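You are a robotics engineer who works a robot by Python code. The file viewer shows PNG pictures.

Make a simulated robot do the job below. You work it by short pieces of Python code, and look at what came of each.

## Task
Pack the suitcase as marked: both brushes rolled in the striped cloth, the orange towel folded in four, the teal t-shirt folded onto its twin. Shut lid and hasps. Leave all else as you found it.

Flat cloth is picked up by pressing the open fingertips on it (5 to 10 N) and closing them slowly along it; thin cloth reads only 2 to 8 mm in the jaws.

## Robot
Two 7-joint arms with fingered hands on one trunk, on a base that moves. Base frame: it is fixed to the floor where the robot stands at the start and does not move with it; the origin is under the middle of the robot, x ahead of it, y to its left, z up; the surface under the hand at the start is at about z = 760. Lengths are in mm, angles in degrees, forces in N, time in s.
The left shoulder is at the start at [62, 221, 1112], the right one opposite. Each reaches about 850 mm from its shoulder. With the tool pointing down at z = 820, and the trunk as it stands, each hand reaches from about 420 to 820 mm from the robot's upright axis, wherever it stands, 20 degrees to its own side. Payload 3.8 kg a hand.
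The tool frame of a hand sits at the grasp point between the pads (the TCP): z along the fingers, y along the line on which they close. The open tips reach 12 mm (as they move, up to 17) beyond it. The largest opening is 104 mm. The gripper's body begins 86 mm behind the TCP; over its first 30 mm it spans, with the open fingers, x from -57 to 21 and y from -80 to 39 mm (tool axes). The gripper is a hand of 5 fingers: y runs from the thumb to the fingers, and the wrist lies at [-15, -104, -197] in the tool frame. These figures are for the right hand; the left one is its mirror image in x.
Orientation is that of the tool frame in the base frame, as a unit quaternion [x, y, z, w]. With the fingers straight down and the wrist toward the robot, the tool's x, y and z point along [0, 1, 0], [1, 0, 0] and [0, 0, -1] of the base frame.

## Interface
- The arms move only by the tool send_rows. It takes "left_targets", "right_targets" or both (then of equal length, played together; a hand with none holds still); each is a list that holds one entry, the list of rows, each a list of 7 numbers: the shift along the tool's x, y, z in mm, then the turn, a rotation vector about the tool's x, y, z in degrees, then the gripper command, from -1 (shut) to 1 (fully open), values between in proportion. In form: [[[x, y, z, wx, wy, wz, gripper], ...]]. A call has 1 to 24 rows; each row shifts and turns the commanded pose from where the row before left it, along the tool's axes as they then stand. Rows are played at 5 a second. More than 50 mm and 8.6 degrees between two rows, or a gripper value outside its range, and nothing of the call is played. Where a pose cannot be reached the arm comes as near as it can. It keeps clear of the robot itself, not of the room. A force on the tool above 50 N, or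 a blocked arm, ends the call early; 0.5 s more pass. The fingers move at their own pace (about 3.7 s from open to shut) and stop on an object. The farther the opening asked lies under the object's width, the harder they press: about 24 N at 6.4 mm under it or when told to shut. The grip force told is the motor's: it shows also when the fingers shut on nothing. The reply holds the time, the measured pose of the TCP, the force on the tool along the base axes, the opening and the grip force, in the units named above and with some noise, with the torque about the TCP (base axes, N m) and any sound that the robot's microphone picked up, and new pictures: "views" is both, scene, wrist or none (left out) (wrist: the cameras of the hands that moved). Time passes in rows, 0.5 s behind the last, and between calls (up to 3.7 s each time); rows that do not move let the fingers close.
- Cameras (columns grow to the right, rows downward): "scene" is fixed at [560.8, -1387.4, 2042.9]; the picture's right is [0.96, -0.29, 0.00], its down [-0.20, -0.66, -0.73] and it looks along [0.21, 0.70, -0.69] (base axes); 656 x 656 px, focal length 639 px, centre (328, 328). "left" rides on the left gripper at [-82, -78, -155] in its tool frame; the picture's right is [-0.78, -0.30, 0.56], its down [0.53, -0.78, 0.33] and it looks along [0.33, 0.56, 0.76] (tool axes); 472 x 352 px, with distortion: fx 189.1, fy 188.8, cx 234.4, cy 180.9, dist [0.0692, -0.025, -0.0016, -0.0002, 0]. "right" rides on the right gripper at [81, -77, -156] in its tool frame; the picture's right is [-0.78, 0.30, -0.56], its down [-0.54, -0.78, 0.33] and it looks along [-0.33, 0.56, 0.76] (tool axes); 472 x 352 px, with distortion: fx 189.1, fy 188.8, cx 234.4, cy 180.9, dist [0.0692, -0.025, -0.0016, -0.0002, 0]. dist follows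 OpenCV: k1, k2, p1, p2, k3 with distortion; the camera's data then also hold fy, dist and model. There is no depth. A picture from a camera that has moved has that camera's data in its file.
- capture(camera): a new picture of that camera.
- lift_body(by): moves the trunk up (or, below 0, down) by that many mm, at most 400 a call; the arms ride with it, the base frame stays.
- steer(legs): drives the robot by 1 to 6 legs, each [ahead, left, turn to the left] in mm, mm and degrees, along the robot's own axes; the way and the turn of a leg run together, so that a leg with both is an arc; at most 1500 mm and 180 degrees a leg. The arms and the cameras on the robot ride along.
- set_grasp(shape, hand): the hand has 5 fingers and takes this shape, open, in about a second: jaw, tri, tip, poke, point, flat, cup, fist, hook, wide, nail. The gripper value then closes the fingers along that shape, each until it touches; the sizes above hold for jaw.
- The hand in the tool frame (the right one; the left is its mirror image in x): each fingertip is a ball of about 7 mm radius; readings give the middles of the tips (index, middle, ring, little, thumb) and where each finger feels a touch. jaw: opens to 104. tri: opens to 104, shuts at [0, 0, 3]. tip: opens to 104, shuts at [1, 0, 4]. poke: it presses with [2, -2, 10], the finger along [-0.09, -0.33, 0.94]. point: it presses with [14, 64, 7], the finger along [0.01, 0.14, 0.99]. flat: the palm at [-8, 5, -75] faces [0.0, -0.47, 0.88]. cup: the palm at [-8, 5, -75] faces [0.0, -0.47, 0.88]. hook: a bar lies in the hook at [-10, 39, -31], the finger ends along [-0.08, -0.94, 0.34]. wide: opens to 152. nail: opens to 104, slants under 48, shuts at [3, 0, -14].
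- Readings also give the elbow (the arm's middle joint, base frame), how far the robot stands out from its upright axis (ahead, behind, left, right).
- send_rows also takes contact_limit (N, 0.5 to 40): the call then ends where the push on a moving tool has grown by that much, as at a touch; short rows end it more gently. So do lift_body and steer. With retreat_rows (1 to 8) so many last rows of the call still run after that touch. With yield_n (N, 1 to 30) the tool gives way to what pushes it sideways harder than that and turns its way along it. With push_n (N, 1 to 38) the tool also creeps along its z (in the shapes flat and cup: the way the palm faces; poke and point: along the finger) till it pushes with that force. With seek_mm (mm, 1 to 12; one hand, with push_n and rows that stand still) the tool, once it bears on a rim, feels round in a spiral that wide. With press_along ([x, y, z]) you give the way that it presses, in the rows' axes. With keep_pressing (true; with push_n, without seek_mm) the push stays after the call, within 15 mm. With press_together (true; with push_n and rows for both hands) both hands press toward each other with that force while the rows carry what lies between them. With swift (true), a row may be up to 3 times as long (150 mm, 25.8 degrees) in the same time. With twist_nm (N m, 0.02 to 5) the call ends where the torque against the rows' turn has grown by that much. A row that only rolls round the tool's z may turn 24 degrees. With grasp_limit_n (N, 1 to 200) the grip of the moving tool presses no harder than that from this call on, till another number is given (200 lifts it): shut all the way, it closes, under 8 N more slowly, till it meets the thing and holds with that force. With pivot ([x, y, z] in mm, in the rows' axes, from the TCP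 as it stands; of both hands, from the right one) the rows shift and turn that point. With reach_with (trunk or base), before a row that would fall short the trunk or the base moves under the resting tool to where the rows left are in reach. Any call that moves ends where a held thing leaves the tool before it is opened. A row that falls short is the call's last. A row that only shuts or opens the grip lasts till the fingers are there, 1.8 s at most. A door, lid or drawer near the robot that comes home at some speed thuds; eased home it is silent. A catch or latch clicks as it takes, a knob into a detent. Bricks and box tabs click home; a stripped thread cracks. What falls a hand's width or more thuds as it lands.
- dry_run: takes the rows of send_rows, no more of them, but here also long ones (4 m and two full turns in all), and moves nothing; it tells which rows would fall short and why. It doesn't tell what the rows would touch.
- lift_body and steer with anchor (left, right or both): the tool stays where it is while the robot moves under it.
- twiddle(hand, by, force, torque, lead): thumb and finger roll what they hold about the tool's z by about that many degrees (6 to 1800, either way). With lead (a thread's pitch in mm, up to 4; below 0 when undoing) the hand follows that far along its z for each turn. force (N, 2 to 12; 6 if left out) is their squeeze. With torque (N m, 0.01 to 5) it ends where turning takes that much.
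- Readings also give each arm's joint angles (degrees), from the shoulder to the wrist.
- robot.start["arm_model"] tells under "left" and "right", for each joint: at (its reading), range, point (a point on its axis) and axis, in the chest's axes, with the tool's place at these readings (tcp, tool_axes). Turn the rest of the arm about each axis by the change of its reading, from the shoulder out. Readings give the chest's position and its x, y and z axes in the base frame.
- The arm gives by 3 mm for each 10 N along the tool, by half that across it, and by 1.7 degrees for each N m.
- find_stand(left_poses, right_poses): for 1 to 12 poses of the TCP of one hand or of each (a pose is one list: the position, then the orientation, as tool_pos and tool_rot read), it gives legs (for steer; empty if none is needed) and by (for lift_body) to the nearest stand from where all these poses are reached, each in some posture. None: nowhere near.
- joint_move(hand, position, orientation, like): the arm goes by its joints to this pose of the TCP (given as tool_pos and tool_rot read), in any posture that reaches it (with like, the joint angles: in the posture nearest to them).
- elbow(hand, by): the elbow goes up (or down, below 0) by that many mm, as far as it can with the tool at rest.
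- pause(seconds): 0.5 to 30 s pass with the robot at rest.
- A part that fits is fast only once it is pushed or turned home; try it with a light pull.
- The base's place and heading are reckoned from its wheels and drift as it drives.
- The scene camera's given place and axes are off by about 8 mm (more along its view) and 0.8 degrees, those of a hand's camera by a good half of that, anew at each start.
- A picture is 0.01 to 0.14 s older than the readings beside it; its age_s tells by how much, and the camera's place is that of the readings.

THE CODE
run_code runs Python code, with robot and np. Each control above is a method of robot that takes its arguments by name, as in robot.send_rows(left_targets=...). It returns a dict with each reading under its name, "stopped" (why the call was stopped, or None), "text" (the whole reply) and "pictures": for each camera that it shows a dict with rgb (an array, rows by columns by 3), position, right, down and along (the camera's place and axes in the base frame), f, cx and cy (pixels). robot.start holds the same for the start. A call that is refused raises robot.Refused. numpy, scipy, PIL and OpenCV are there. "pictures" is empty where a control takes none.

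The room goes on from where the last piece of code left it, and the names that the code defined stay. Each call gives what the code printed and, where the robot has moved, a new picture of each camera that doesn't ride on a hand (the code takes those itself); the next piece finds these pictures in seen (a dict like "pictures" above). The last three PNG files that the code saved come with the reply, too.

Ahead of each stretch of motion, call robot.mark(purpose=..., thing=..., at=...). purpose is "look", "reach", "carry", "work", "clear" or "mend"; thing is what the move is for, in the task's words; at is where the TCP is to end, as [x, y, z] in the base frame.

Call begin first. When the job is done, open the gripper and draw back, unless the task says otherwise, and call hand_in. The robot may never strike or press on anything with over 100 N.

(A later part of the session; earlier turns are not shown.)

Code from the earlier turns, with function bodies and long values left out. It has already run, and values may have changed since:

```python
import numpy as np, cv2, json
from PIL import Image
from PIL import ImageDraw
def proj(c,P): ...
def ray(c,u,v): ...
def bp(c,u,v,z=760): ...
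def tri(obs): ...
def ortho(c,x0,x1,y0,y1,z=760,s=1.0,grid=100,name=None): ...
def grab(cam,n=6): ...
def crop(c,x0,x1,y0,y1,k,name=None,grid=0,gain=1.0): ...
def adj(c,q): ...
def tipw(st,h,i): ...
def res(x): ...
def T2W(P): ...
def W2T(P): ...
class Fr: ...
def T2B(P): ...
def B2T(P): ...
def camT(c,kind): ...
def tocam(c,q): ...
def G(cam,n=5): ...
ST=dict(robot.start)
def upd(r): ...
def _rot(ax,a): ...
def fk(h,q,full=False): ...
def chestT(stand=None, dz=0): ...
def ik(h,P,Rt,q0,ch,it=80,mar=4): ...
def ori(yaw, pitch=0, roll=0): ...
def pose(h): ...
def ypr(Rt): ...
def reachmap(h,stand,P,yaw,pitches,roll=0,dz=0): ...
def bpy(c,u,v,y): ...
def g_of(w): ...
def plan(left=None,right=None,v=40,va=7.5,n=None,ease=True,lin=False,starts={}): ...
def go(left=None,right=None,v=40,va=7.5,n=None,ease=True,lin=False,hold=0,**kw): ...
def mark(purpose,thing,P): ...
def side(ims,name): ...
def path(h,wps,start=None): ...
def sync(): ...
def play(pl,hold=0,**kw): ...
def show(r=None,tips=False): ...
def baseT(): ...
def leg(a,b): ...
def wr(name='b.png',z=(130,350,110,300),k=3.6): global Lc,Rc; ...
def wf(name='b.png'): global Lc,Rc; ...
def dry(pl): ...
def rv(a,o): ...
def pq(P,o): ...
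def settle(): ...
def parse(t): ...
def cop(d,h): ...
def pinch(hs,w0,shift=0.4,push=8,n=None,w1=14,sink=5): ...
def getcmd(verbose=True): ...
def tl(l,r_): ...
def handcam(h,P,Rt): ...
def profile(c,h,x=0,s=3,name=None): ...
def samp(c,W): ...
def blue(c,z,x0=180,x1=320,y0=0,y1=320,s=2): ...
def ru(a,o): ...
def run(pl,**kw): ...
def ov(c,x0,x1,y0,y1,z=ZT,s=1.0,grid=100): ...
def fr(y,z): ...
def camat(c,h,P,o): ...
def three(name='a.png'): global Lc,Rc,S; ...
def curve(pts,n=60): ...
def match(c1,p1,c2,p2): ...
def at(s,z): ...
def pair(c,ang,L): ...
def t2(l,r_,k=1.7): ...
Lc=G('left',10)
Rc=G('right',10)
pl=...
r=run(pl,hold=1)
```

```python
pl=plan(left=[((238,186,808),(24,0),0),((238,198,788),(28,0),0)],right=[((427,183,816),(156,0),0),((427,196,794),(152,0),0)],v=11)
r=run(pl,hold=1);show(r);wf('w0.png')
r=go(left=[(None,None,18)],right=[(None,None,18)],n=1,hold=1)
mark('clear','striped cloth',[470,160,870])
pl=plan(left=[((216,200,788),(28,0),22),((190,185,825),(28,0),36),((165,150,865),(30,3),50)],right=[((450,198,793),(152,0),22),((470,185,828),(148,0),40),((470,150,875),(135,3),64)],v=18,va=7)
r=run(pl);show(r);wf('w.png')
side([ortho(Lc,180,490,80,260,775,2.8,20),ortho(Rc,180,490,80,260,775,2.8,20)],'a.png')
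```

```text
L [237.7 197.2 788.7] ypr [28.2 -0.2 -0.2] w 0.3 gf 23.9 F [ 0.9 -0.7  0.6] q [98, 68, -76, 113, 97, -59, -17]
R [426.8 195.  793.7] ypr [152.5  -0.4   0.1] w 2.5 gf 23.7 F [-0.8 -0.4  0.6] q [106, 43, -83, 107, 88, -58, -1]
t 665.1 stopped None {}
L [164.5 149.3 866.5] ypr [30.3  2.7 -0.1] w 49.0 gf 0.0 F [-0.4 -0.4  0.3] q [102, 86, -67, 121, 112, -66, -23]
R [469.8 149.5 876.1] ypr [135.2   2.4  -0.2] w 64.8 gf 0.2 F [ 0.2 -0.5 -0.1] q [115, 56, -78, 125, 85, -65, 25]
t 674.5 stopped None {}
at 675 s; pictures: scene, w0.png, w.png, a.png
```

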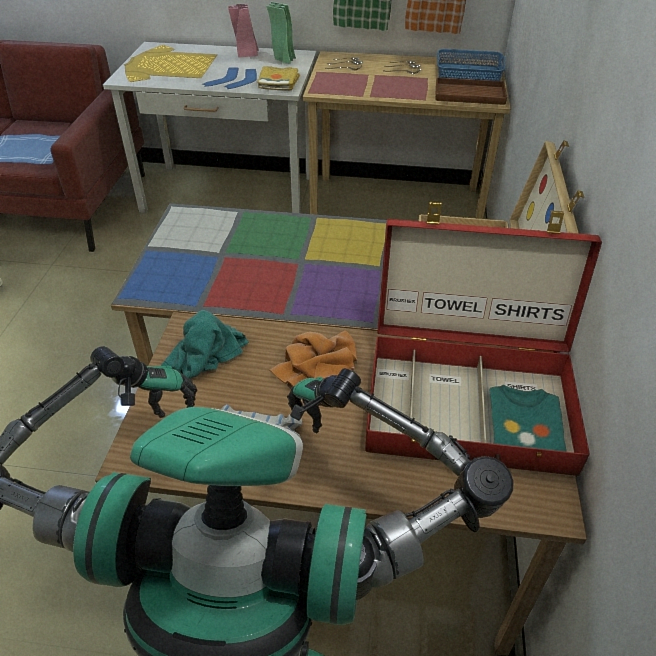

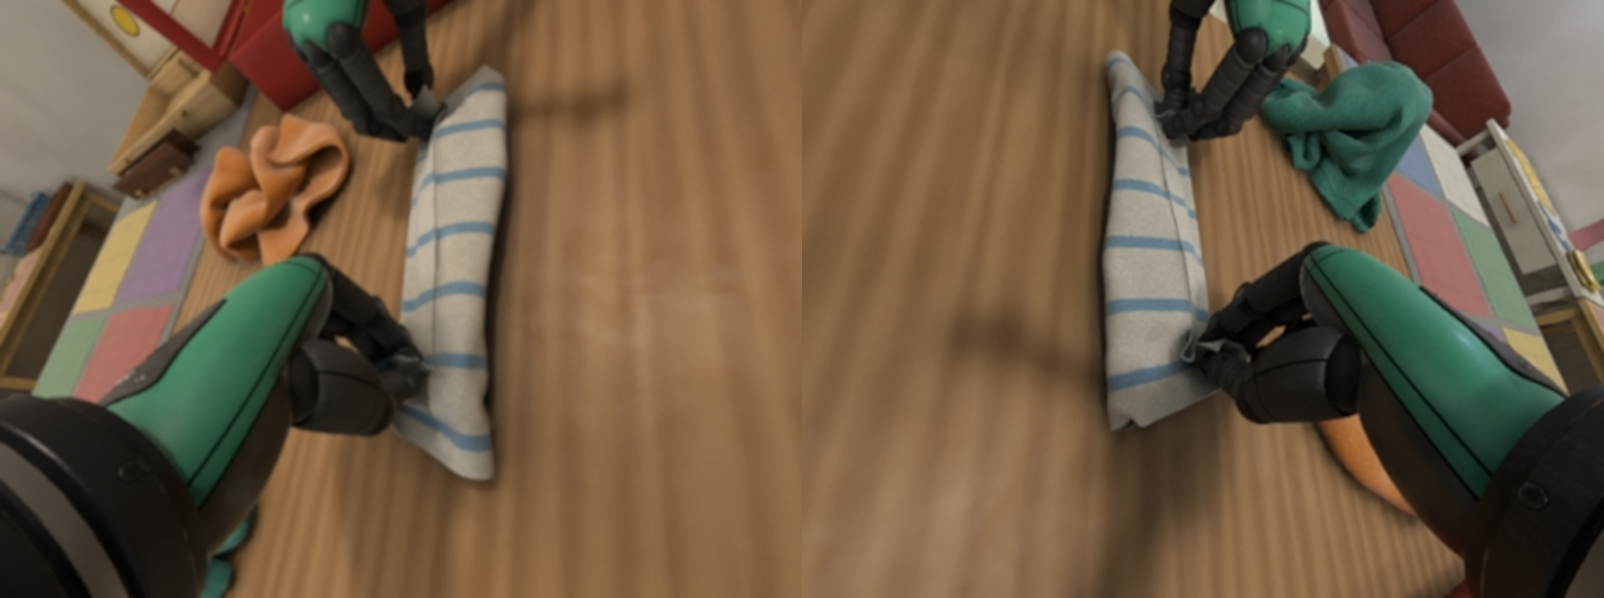

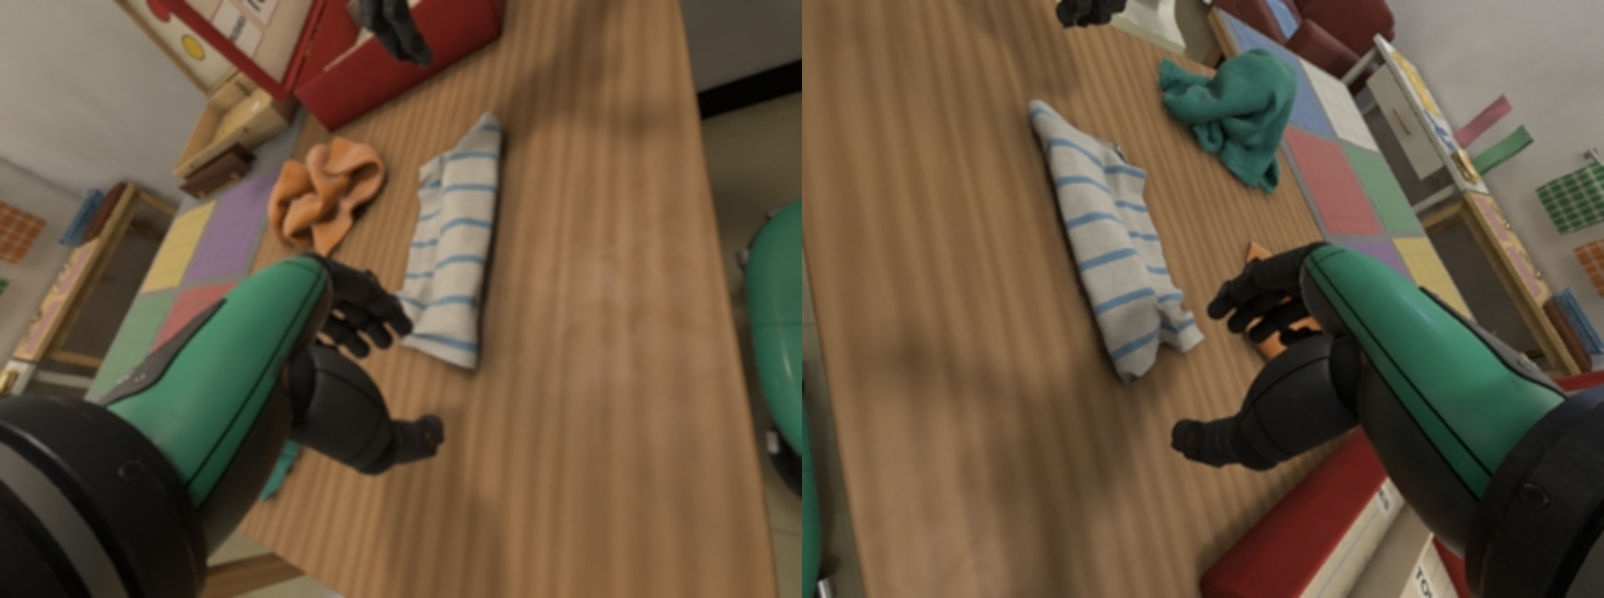

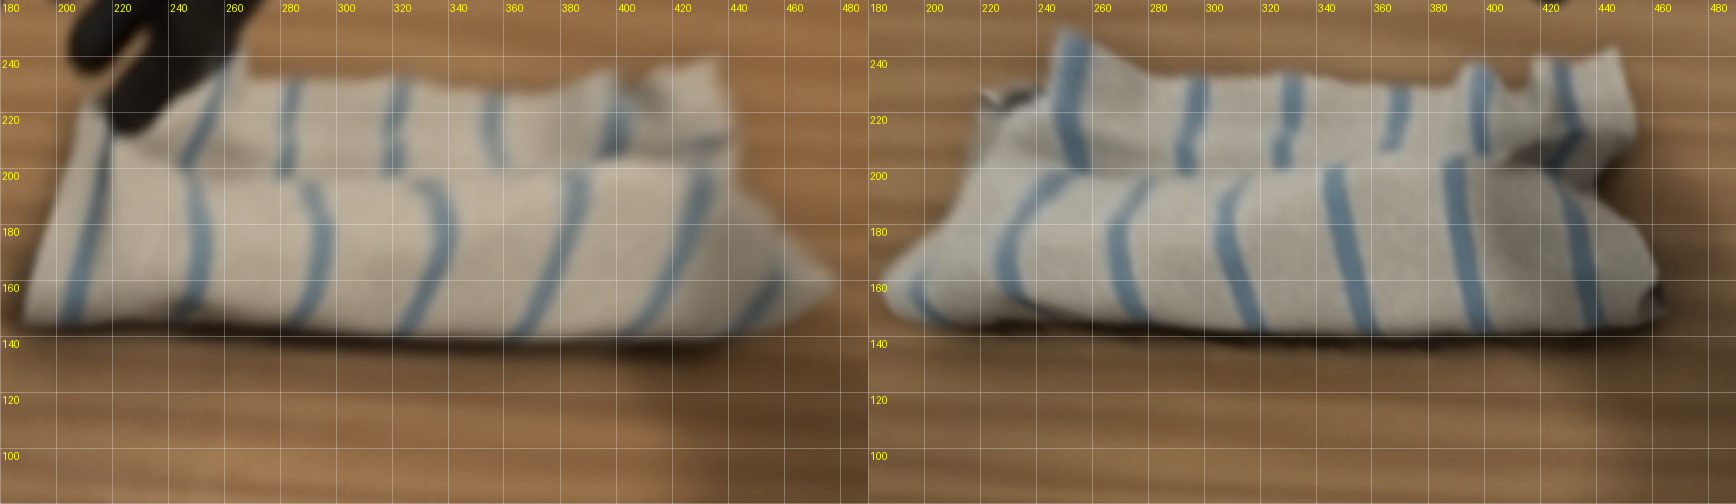

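```python
S=G('scene',8)
side([ortho(S,580,760,130,520,846,2.2,20),ortho(S,580,760,130,520,766,2.2,20),ortho(Lc,580,760,130,520,846,2.2,20)],'a.png')
def carrywps(yrf=135,prf=10):
    wl=[];wr_=[]
    for c,ang,L,yl,yr,pl_,pr in[((340,178,825),3,216,76,104,0,0),((420,200,850),40,211,68,122,0,3),((500,255,915),72,206,55,132,0,8),((590,305,935),86,204,48,135,0,prf),((678,322,925),90,204,45,yrf,0,prf),((670,322,825),90,200,45,yrf,0,prf)]:
        a,b=pair(c,ang,L);wl.append((a,(yl,pl_),0));wr_.append((b,(yr,pr),0))
    return wl,wr_
wl,wr_=carrywps()
pl=plan(left=[((222,175,778),(78,0),0)]+wl,right=[((440,175,778),(102,0),0)]+wr_,v=48,va=8.4,ease=False);print(len(pl['left']['rows']),dry(pl))
```

```text
26 every row is in reach
at 675 s; pictures: scene, a.png
```

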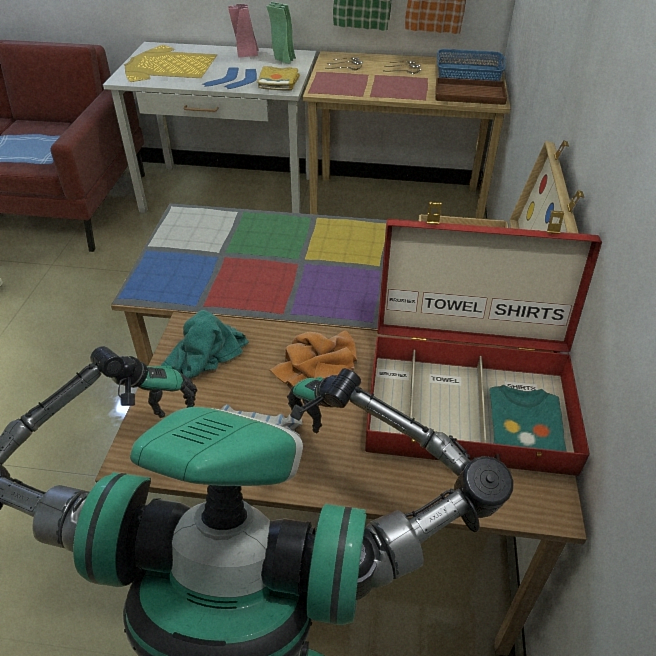

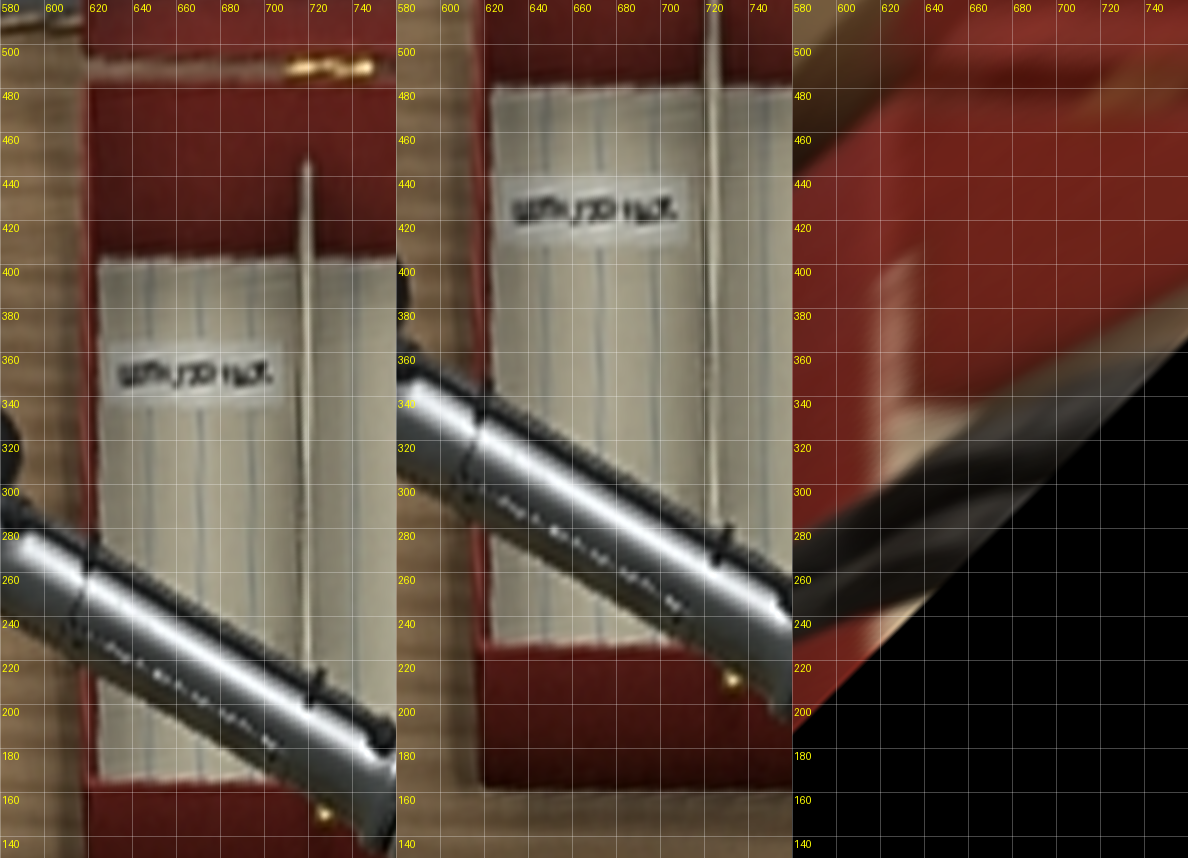

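```python
show()
wf('b.png')
S=G('scene')
ortho(S,0,1150,0,700,z=770,s=1.3,grid=100,name='a.png')
side([ortho(Lc,150,500,80,300,z=785,s=2.4,grid=50),ortho(Rc,150,500,80,300,z=785,s=2.4,grid=50)],'c.png')
```

```text
L [164.5 149.3 866.5] ypr [30.3  2.7 -0.1] w 49.0 gf 0.0 F [-0.4 -0.4  0.3] q [102, 86, -67, 121, 112, -66, -23]
R [469.8 149.5 876.1] ypr [135.2   2.4  -0.2] w 64.8 gf 0.2 F [ 0.2 -0.5 -0.1] q [115, 56, -78, 125, 85, -65, 25]
at 675 s; pictures: b.png, a.png, c.png
```

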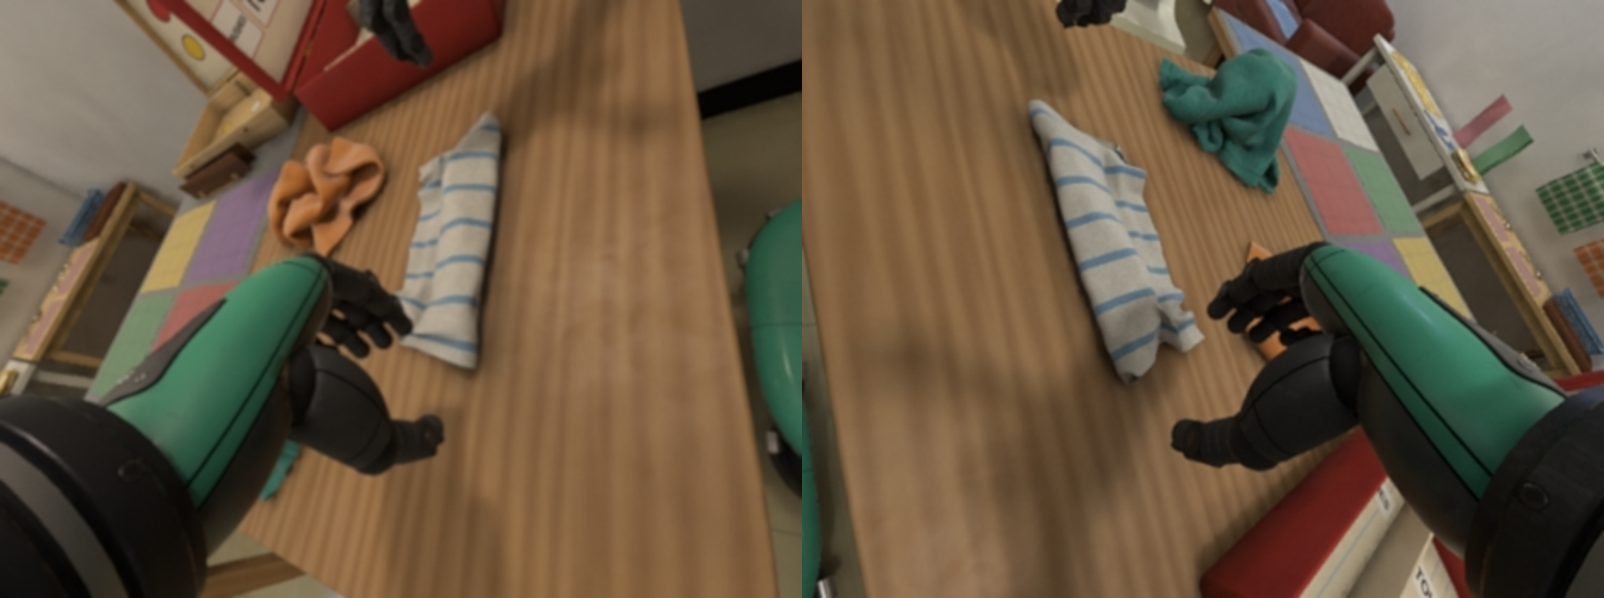

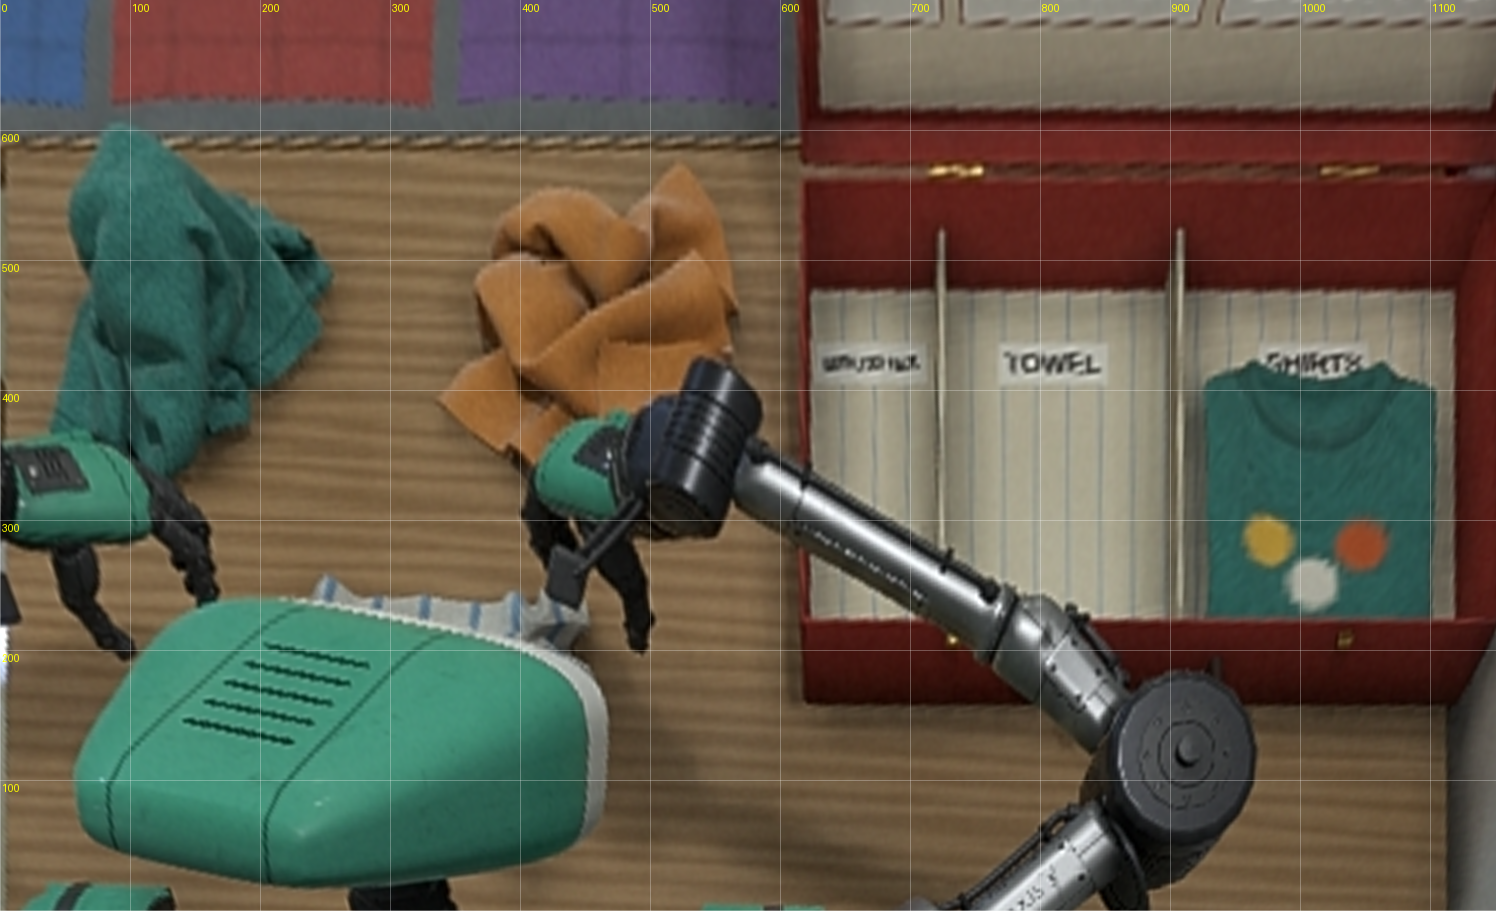

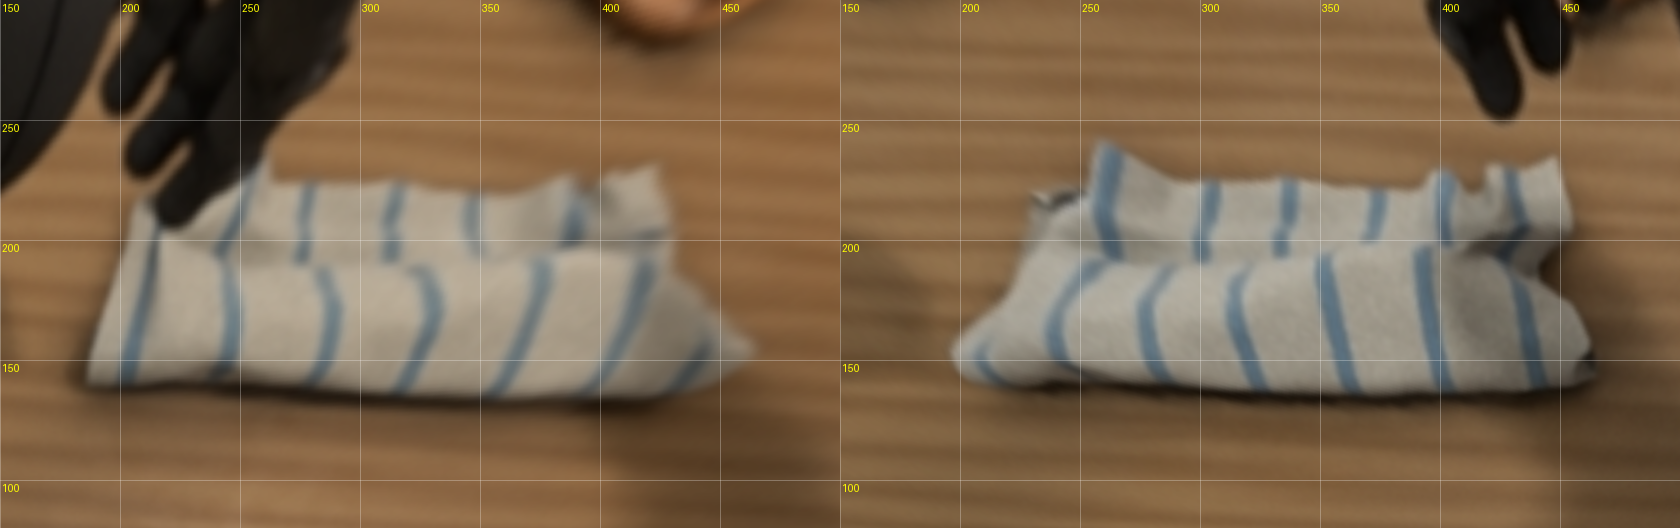

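```python
mark('reach','rolled striped cloth (both ends)',(440,177,782))
pl=plan(left=[((213,174,835),(72,0),78),((222,177,787),(78,0),78)],right=[((446,174,838),(106,0),78),((440,177,787),(102,0),78)],v=30)
r=run(pl,hold=1);show(r,tips=True)
wf('b.png')
```

```text
L [221.  176.  787.9] ypr [78.1 -0.4  0. ] w 79.4 gf 0.0 F [-0.5 -0.6  0.4] q [100, 72, -78, 132, 60, -71, 55]
   tips [[-5.8, 46.0, 4.0], [11.4, 46.5, 3.7], [27.9, 47.1, 0.2], [43.2, 47.6, -13.8], [0.2, -47.3, 2.7]]
R [440.  175.3 787.5] ypr [102.4  -0.3  -0.3] w 80.6 gf 0.0 F [ 0.2 -0.1  0. ] q [113, 41, -91, 123, 57, -76, 71]
   tips [[6.1, 45.9, 3.6], [-11.2, 46.2, 4.0], [-27.7, 47.3, 0.3], [-43.0, 47.8, -14.4], [-0.4, -47.4, 3.1]]
t 677.2 stopped None {}
at 677 s; pictures: scene, b.png
```

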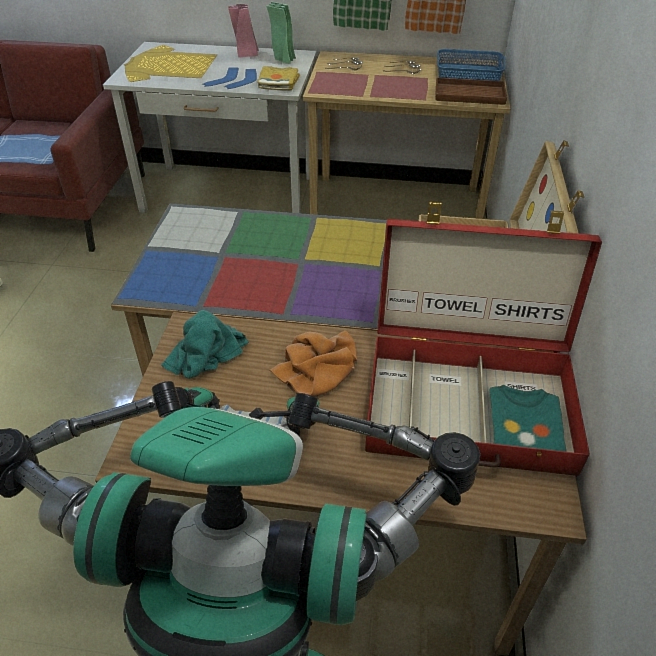

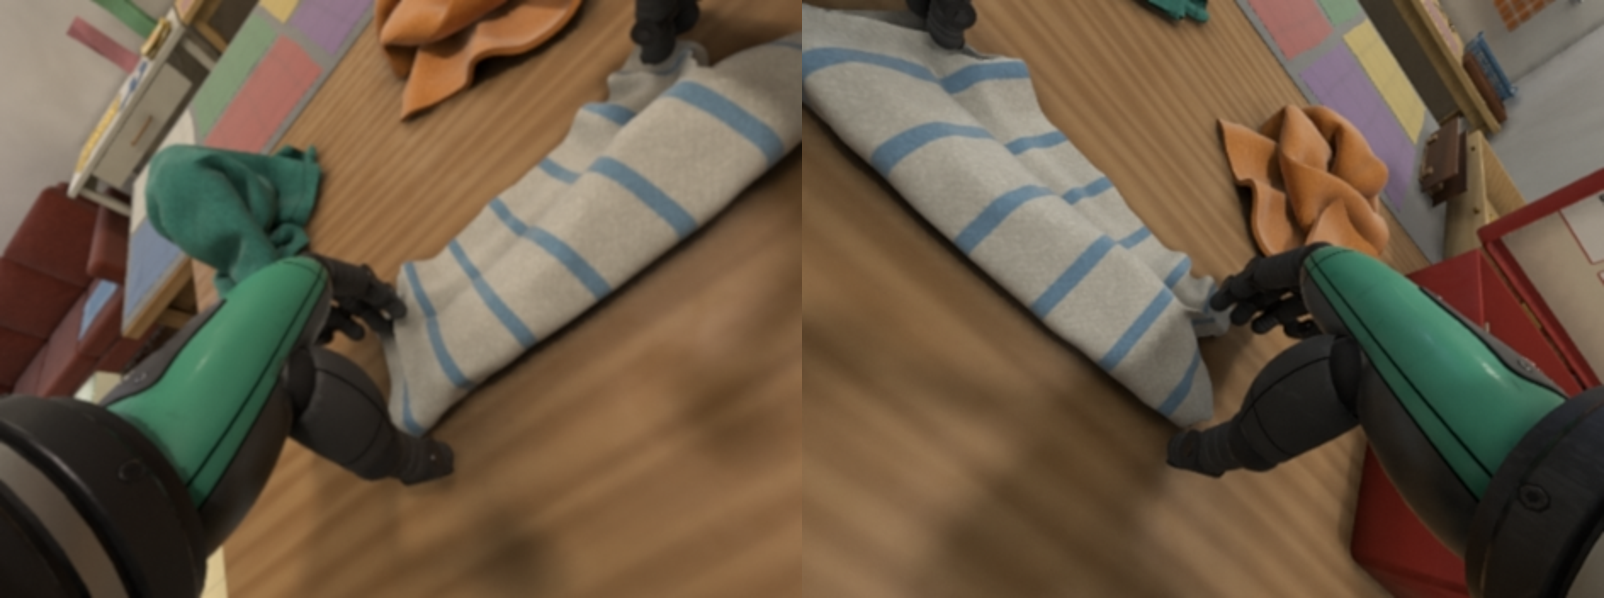

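```python
def tipsT(h):
    P,Rt=pose(h);return P+Rt.apply(np.array(ST[h+'_fingertips']))
def ortho2(c,u0,u1,v0,v1,z,s,grid,pts):
    im=ortho(c,u0,u1,v0,v1,z=z,s=s,grid=grid);d=ImageDraw.Draw(im)
    for p in pts:
        x=(p[0]-u0)*s;y=(v1-p[1])*s;d.ellipse([x-5,y-5,x+5,y+5],outline=(255,0,0),width=2)
    return im
print(tipsT('left'),tipsT('right'))
side([ortho2(Lc,160,340,100,270,775,4.5,20,tipsT('left')),ortho2(Rc,330,510,100,270,775,4.5,20,tipsT('right'))],'c.png')
```

```text
[[236.2 219.8 783.6]
 [219.4 223.8 783.9]
 [203.4 227.9 787.4]
 [188.6 231.6 801.4]
 [211.  129.8 785.5]] [[424.2 218.8 783.6]
 [441.1 222.8 783.3]
 [456.9 227.5 787.1]
 [471.7 231.3 801.8]
 [450.6 129.1 784.7]]
at 677 s; pictures: c.png
```

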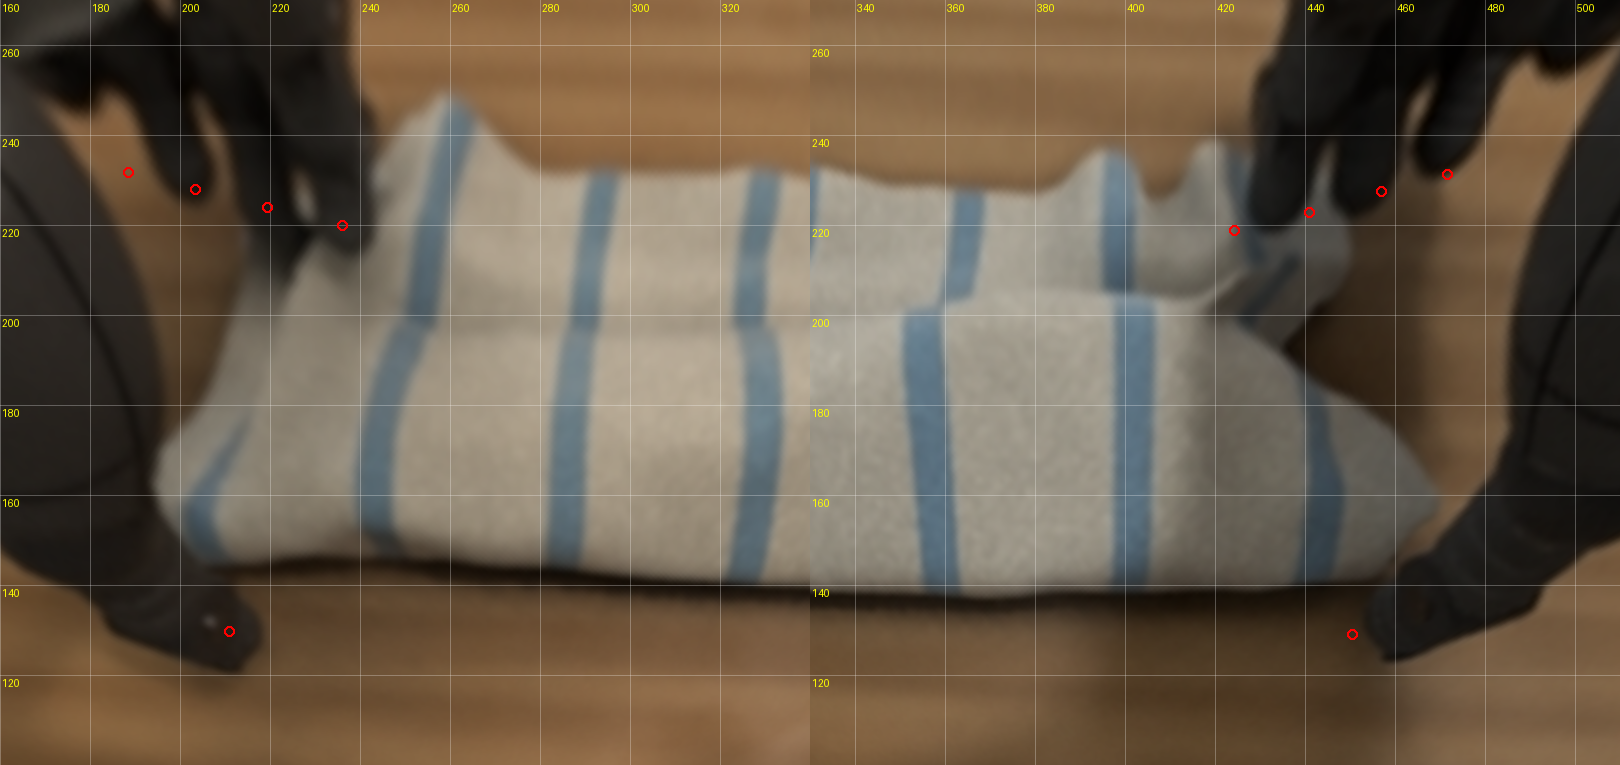

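```python
mark('reach','rolled striped cloth (both ends)',(432,177,777))
r=go(left=[((228,177,780),(80,0),78)],right=[((432,177,780),(99,0),78)],n=3,ease=False);
r=pinch(['left','right'],78,shift=0.0,push=4,n=11,w1=16,sink=2)
wf('b.png')
```

```text
z at press {'left': np.float64(775.8), 'right': np.float64(776.2)} {'left': (array([ 1.2, -0.6, -4.1]), array([-2.6, 54.3])), 'right': (array([-0.9, -0.3, -3.7]), array([-15.9,  56.2]))} closing: None [(11.8, 774.8, 5.3), (10.8, 774.8, 4.8)]
L [228.2 175.9 774.9] ypr [80.  -0.1 -0. ] w 5.9 gf 23.9 F [ 0.4 -1.3  6. ] q [99, 70, -79, 133, 56, -72, 59]
R [433.1 175.3 775.4] ypr [99.3  0.  -0.2] w 5.6 gf 24.0 F [ 0.8 -0.2  5.9] q [111, 39, -92, 122, 54, -78, 76]
t 688.9 stopped None {'left_mean force': [-0.71, -0.03, 5.61], 'right_mean force': [-0.09, -0.07, 5.57]}
at 689 s; pictures: scene, b.png
```

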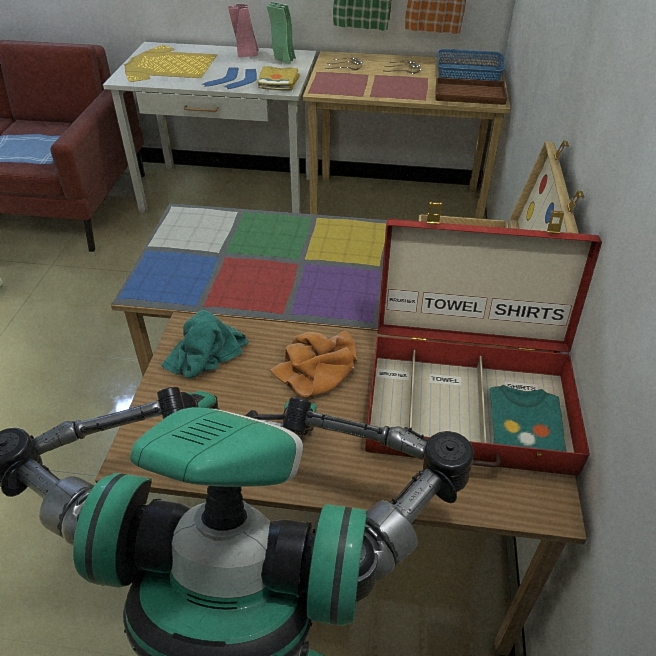

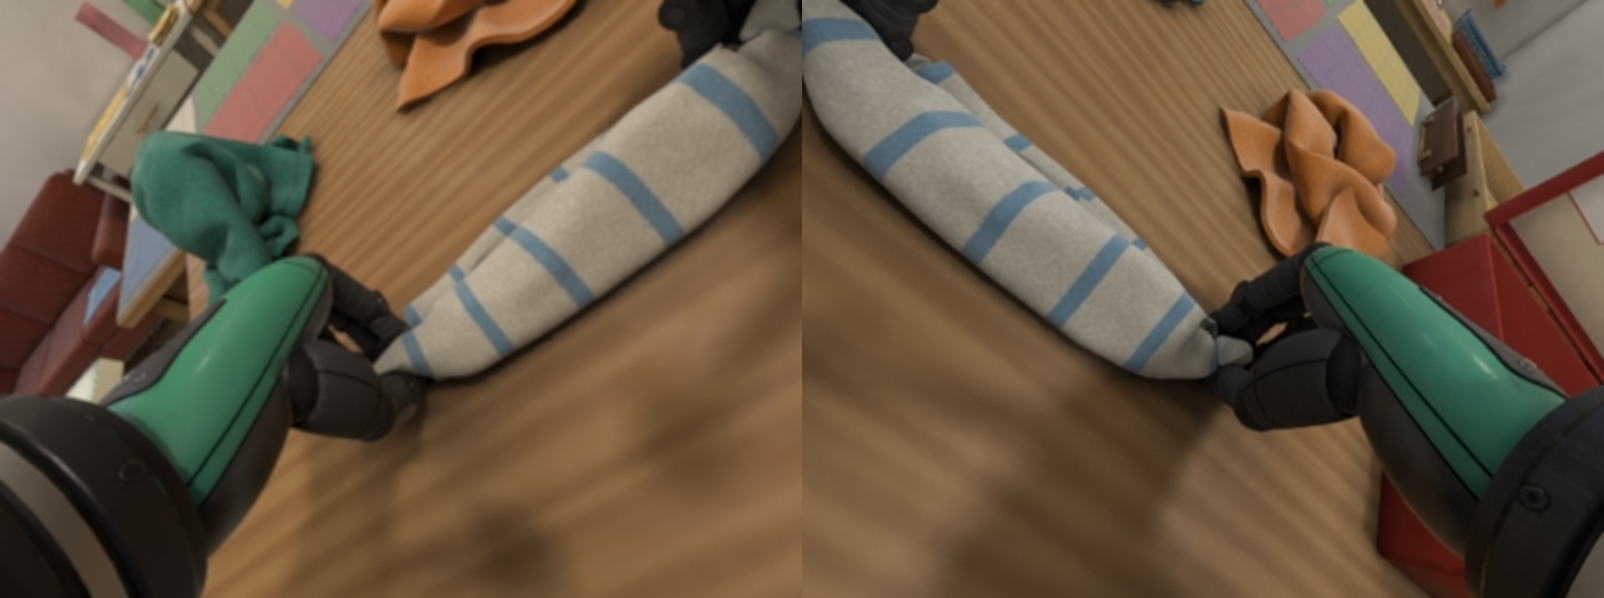

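```python
mark('carry','rolled striped cloth with both brushes',(670,422,825))
a,b=pair((338,177,818),2,204)
r=go(left=[((228,176,790),(80,0),0),(a,(79,0),0)],right=[((433,175.5,790),(99.3,0),0),(b,(101,0),0)],v=12,hold=2);show(r)
wf('b.png')
```

```text
L [235.6 173.8 819.1] ypr [79.3 -0.2 -0.1] w 5.6 gf 23.6 F [-0.2 -0.5  0.1] q [103, 68, -75, 133, 63, -77, 57]
R [439.3 180.8 818. ] ypr [100.9  -0.3  -0.3] w 5.0 gf 23.8 F [-0.3 -0.3 -0.4] q [114, 40, -87, 121, 60, -80, 70]
t 690.5 stopped None {'left_mean force': [-0.54, -0.54, 0.22], 'right_mean force': [-0.33, -0.03, -0.22]}
at 691 s; pictures: scene, b.png
```

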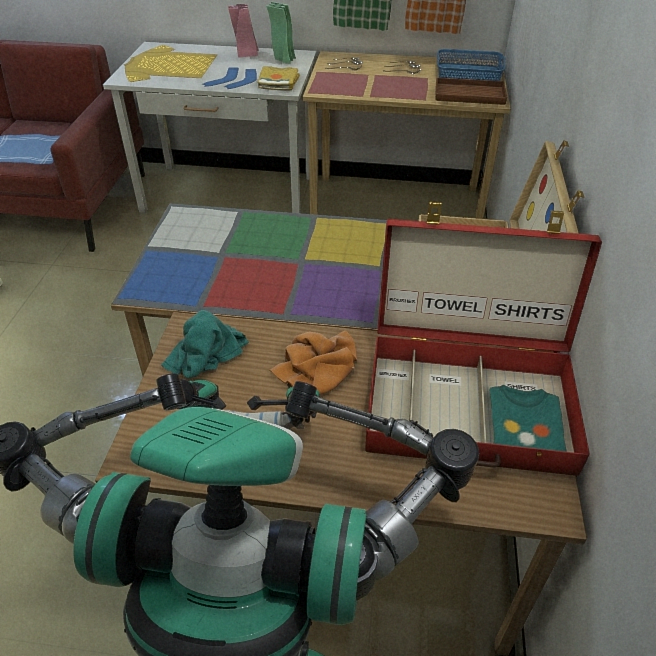

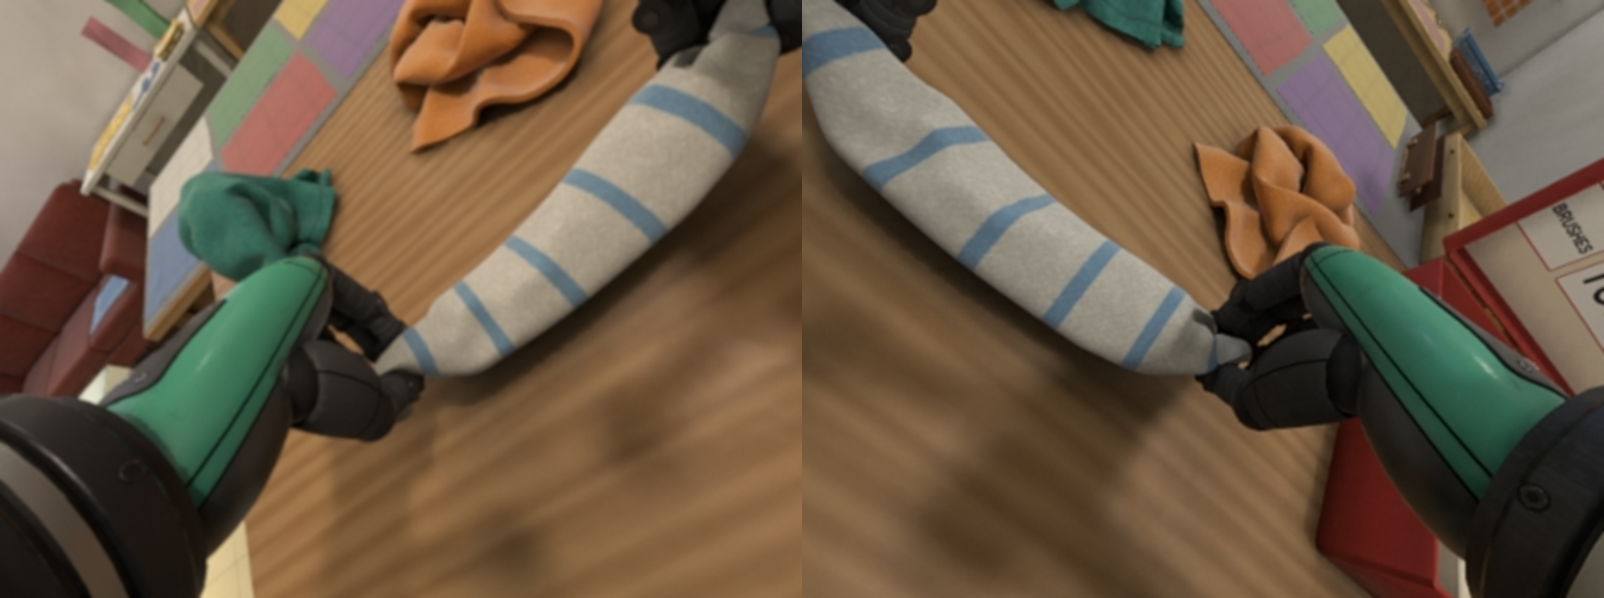

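```python
ims=[]
for z in (790,810):
    ims.append(side([ortho(Lc,220,460,120,240,z=z,s=3.5,grid=20),ortho(Rc,220,460,120,240,z=z,s=3.5,grid=20)],'c.png') or Image.open('c.png').copy())
W=ims[0].size[0];H=ims[0].size[1]
im=Image.new('RGB',(W,2*H));im.paste(ims[0],(0,0));im.paste(ims[1],(0,H));im.save('c.png')
print(B2T(Lc['position']),B2T(Rc['position']))
```

```text
[-205.2  463.8  976.1] [-140.9  496.7  970. ]
at 691 s; pictures: c.png
```

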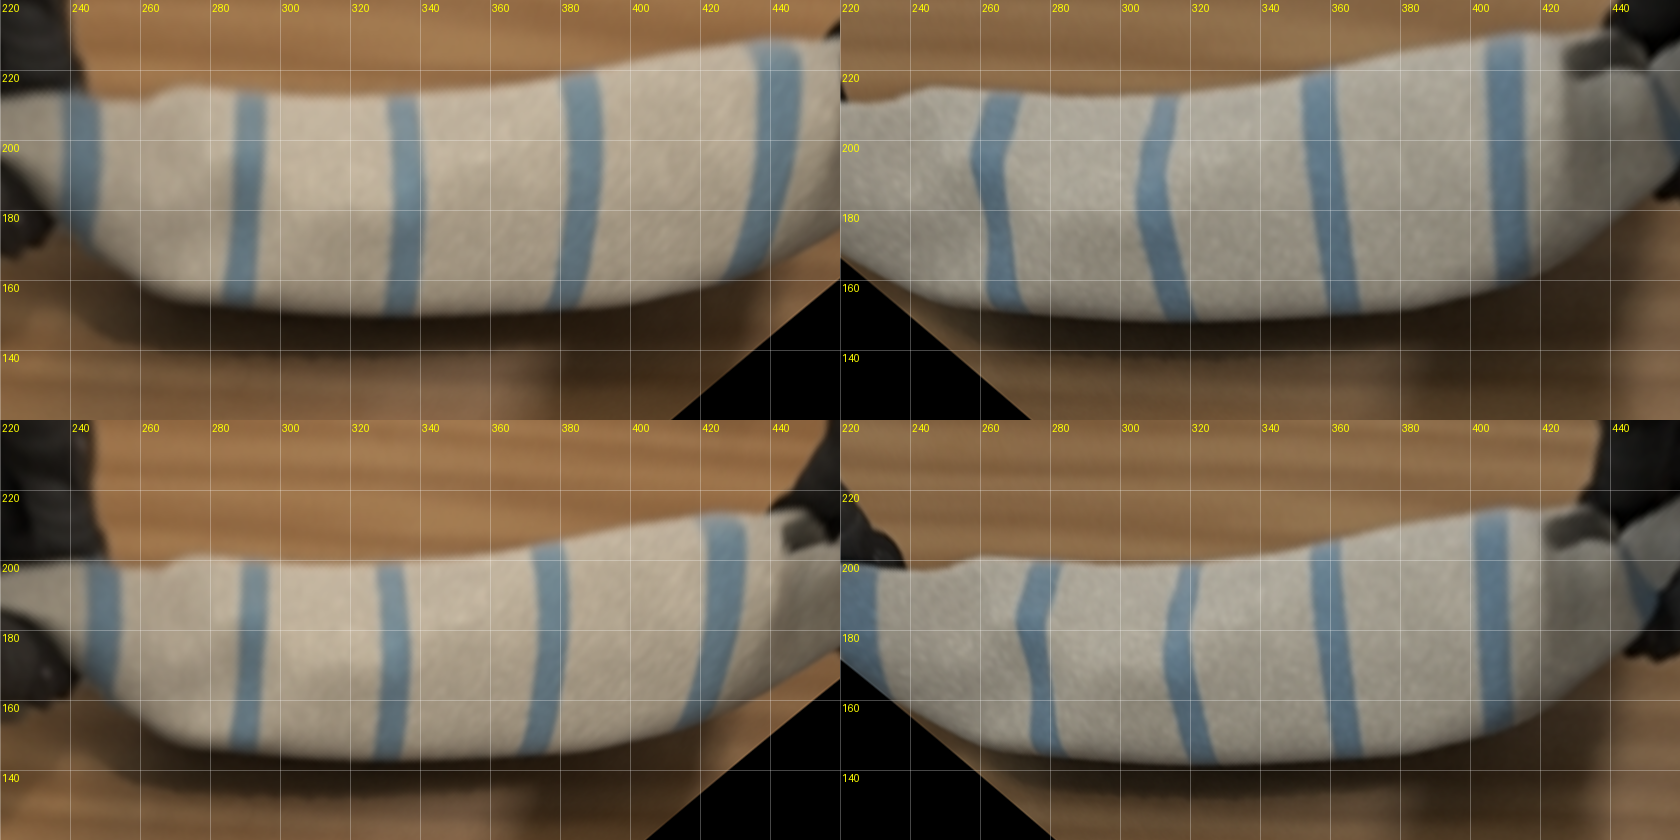

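```python
def carry2(ylf,yrf,prf=10,plf=0,uf=674):
    wl=[];wr_=[]
    for c,ang,L,fl,fr_ in[((410,195,860),35,204,0.35,0.45),((495,245,915),68,200,0.7,0.8),((590,300,930),85,197,0.95,1),((uf+6,322,925),90,196,1,1),((uf,322,825),90,196,1,1)]:
        a,b=pair(c,ang,L);wl.append((a,(79+(ylf-79)*fl,plf*fl),0));wr_.append((b,(101+(yrf-101)*fr_,prf*fr_),0))
    return wl,wr_
for ylf,yrf,prf in [(90,150,10),(80,140,10),(70,135,10)]:
    wl,wr_=carry2(ylf,yrf,prf)
    print(ylf,yrf,dry(plan(wl,wr_,v=30)))
```

```text
90 150 left hand would fall short: row 16, 17 (row 16: joint 2 at its end (1 is at the shoulder); short by 18.0 mm and 0.0 degrees; no clear posture reaches the last pose from here; it does with the base 71.0 mm ahead and -71.0 to the left and the trunk moved by 150.0; with reach_with the robot looks for a place from which the rows are in reach)
right hand would fall short: row 15, 16, 17 (row 15: the arm is stretched; short by 15.0 mm and 0.0 degrees; the last pose is in reach with the trunk moved by -50.0 mm; with reach_with the robot looks for a place from which the rows are in reach)
80 140 left hand would fall short: row 16, 17 (row 16: joint 2 at its end (1 is at the shoulder); short by 3.0 mm and 0.0 degrees; the last pose is in reach with the trunk moved by -50.0 mm; with reach_with the robot looks for a place from which the rows are in reach)
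right hand would fall short: row 17 (row 17: the arm is stretched; short by 8.0 mm and 0.0 degrees; another posture of the arm reaches the last pose; with reach_with the robot looks for a place from which the rows are in reach)
70 135 left hand would fall short: row 17 (row 17: joint 2 at its end (1 is at the shoulder); short by 6.0 mm and 0.0 degrees; the last pose is in reach with the trunk moved by -50.0 mm; with reach_with the robot looks for a place from which the rows are in reach)
at 691 s; pictures: scene
```

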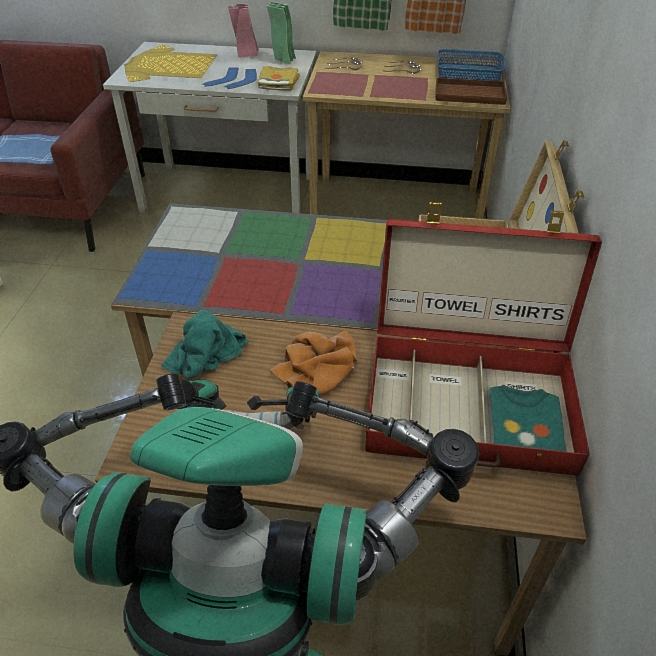

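```python
for ylf,yrf,prf,plf in [(78,140,16,12),(68,138,14,10)]:
    wl,wr_=carry2(ylf,yrf,prf,plf,uf=672)
    print(ylf,yrf,'|',dry(plan(wl,wr_,v=30)))
print(ori(90,10,0).apply([0,0,1]))
```

```text
78 140 | every row is in reach
68 138 | every row is in reach
[ 0.   0.2 -1. ]
at 691 s; pictures: scene
```

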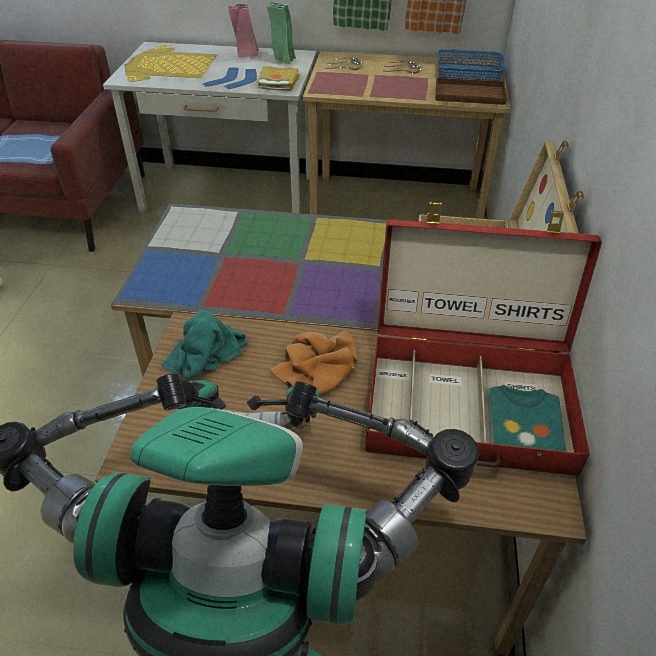

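```python
wl,wr_=carry2(68,138,14,10,uf=672)
r=run(plan(wl[:2],wr_[:2],v=26),hold=1);show(r)
wf('b.png')
```

```text
L [457.5 153.6 914.2] ypr [71.4  6.7  0.1] w 4.3 gf 23.9 F [-0.5 -0.2  0.2] q [116, 25, -74, 118, 60, -92, 73]
R [531.4 338.7 914.3] ypr [130.4  11.   -0.1] w 5.0 gf 23.9 F [-0.2 -0.6 -0.6] q [114, 45, -77, 85, 93, -57, -2]
t 693.4 stopped None {}
at 698 s; pictures: scene, b.png
```

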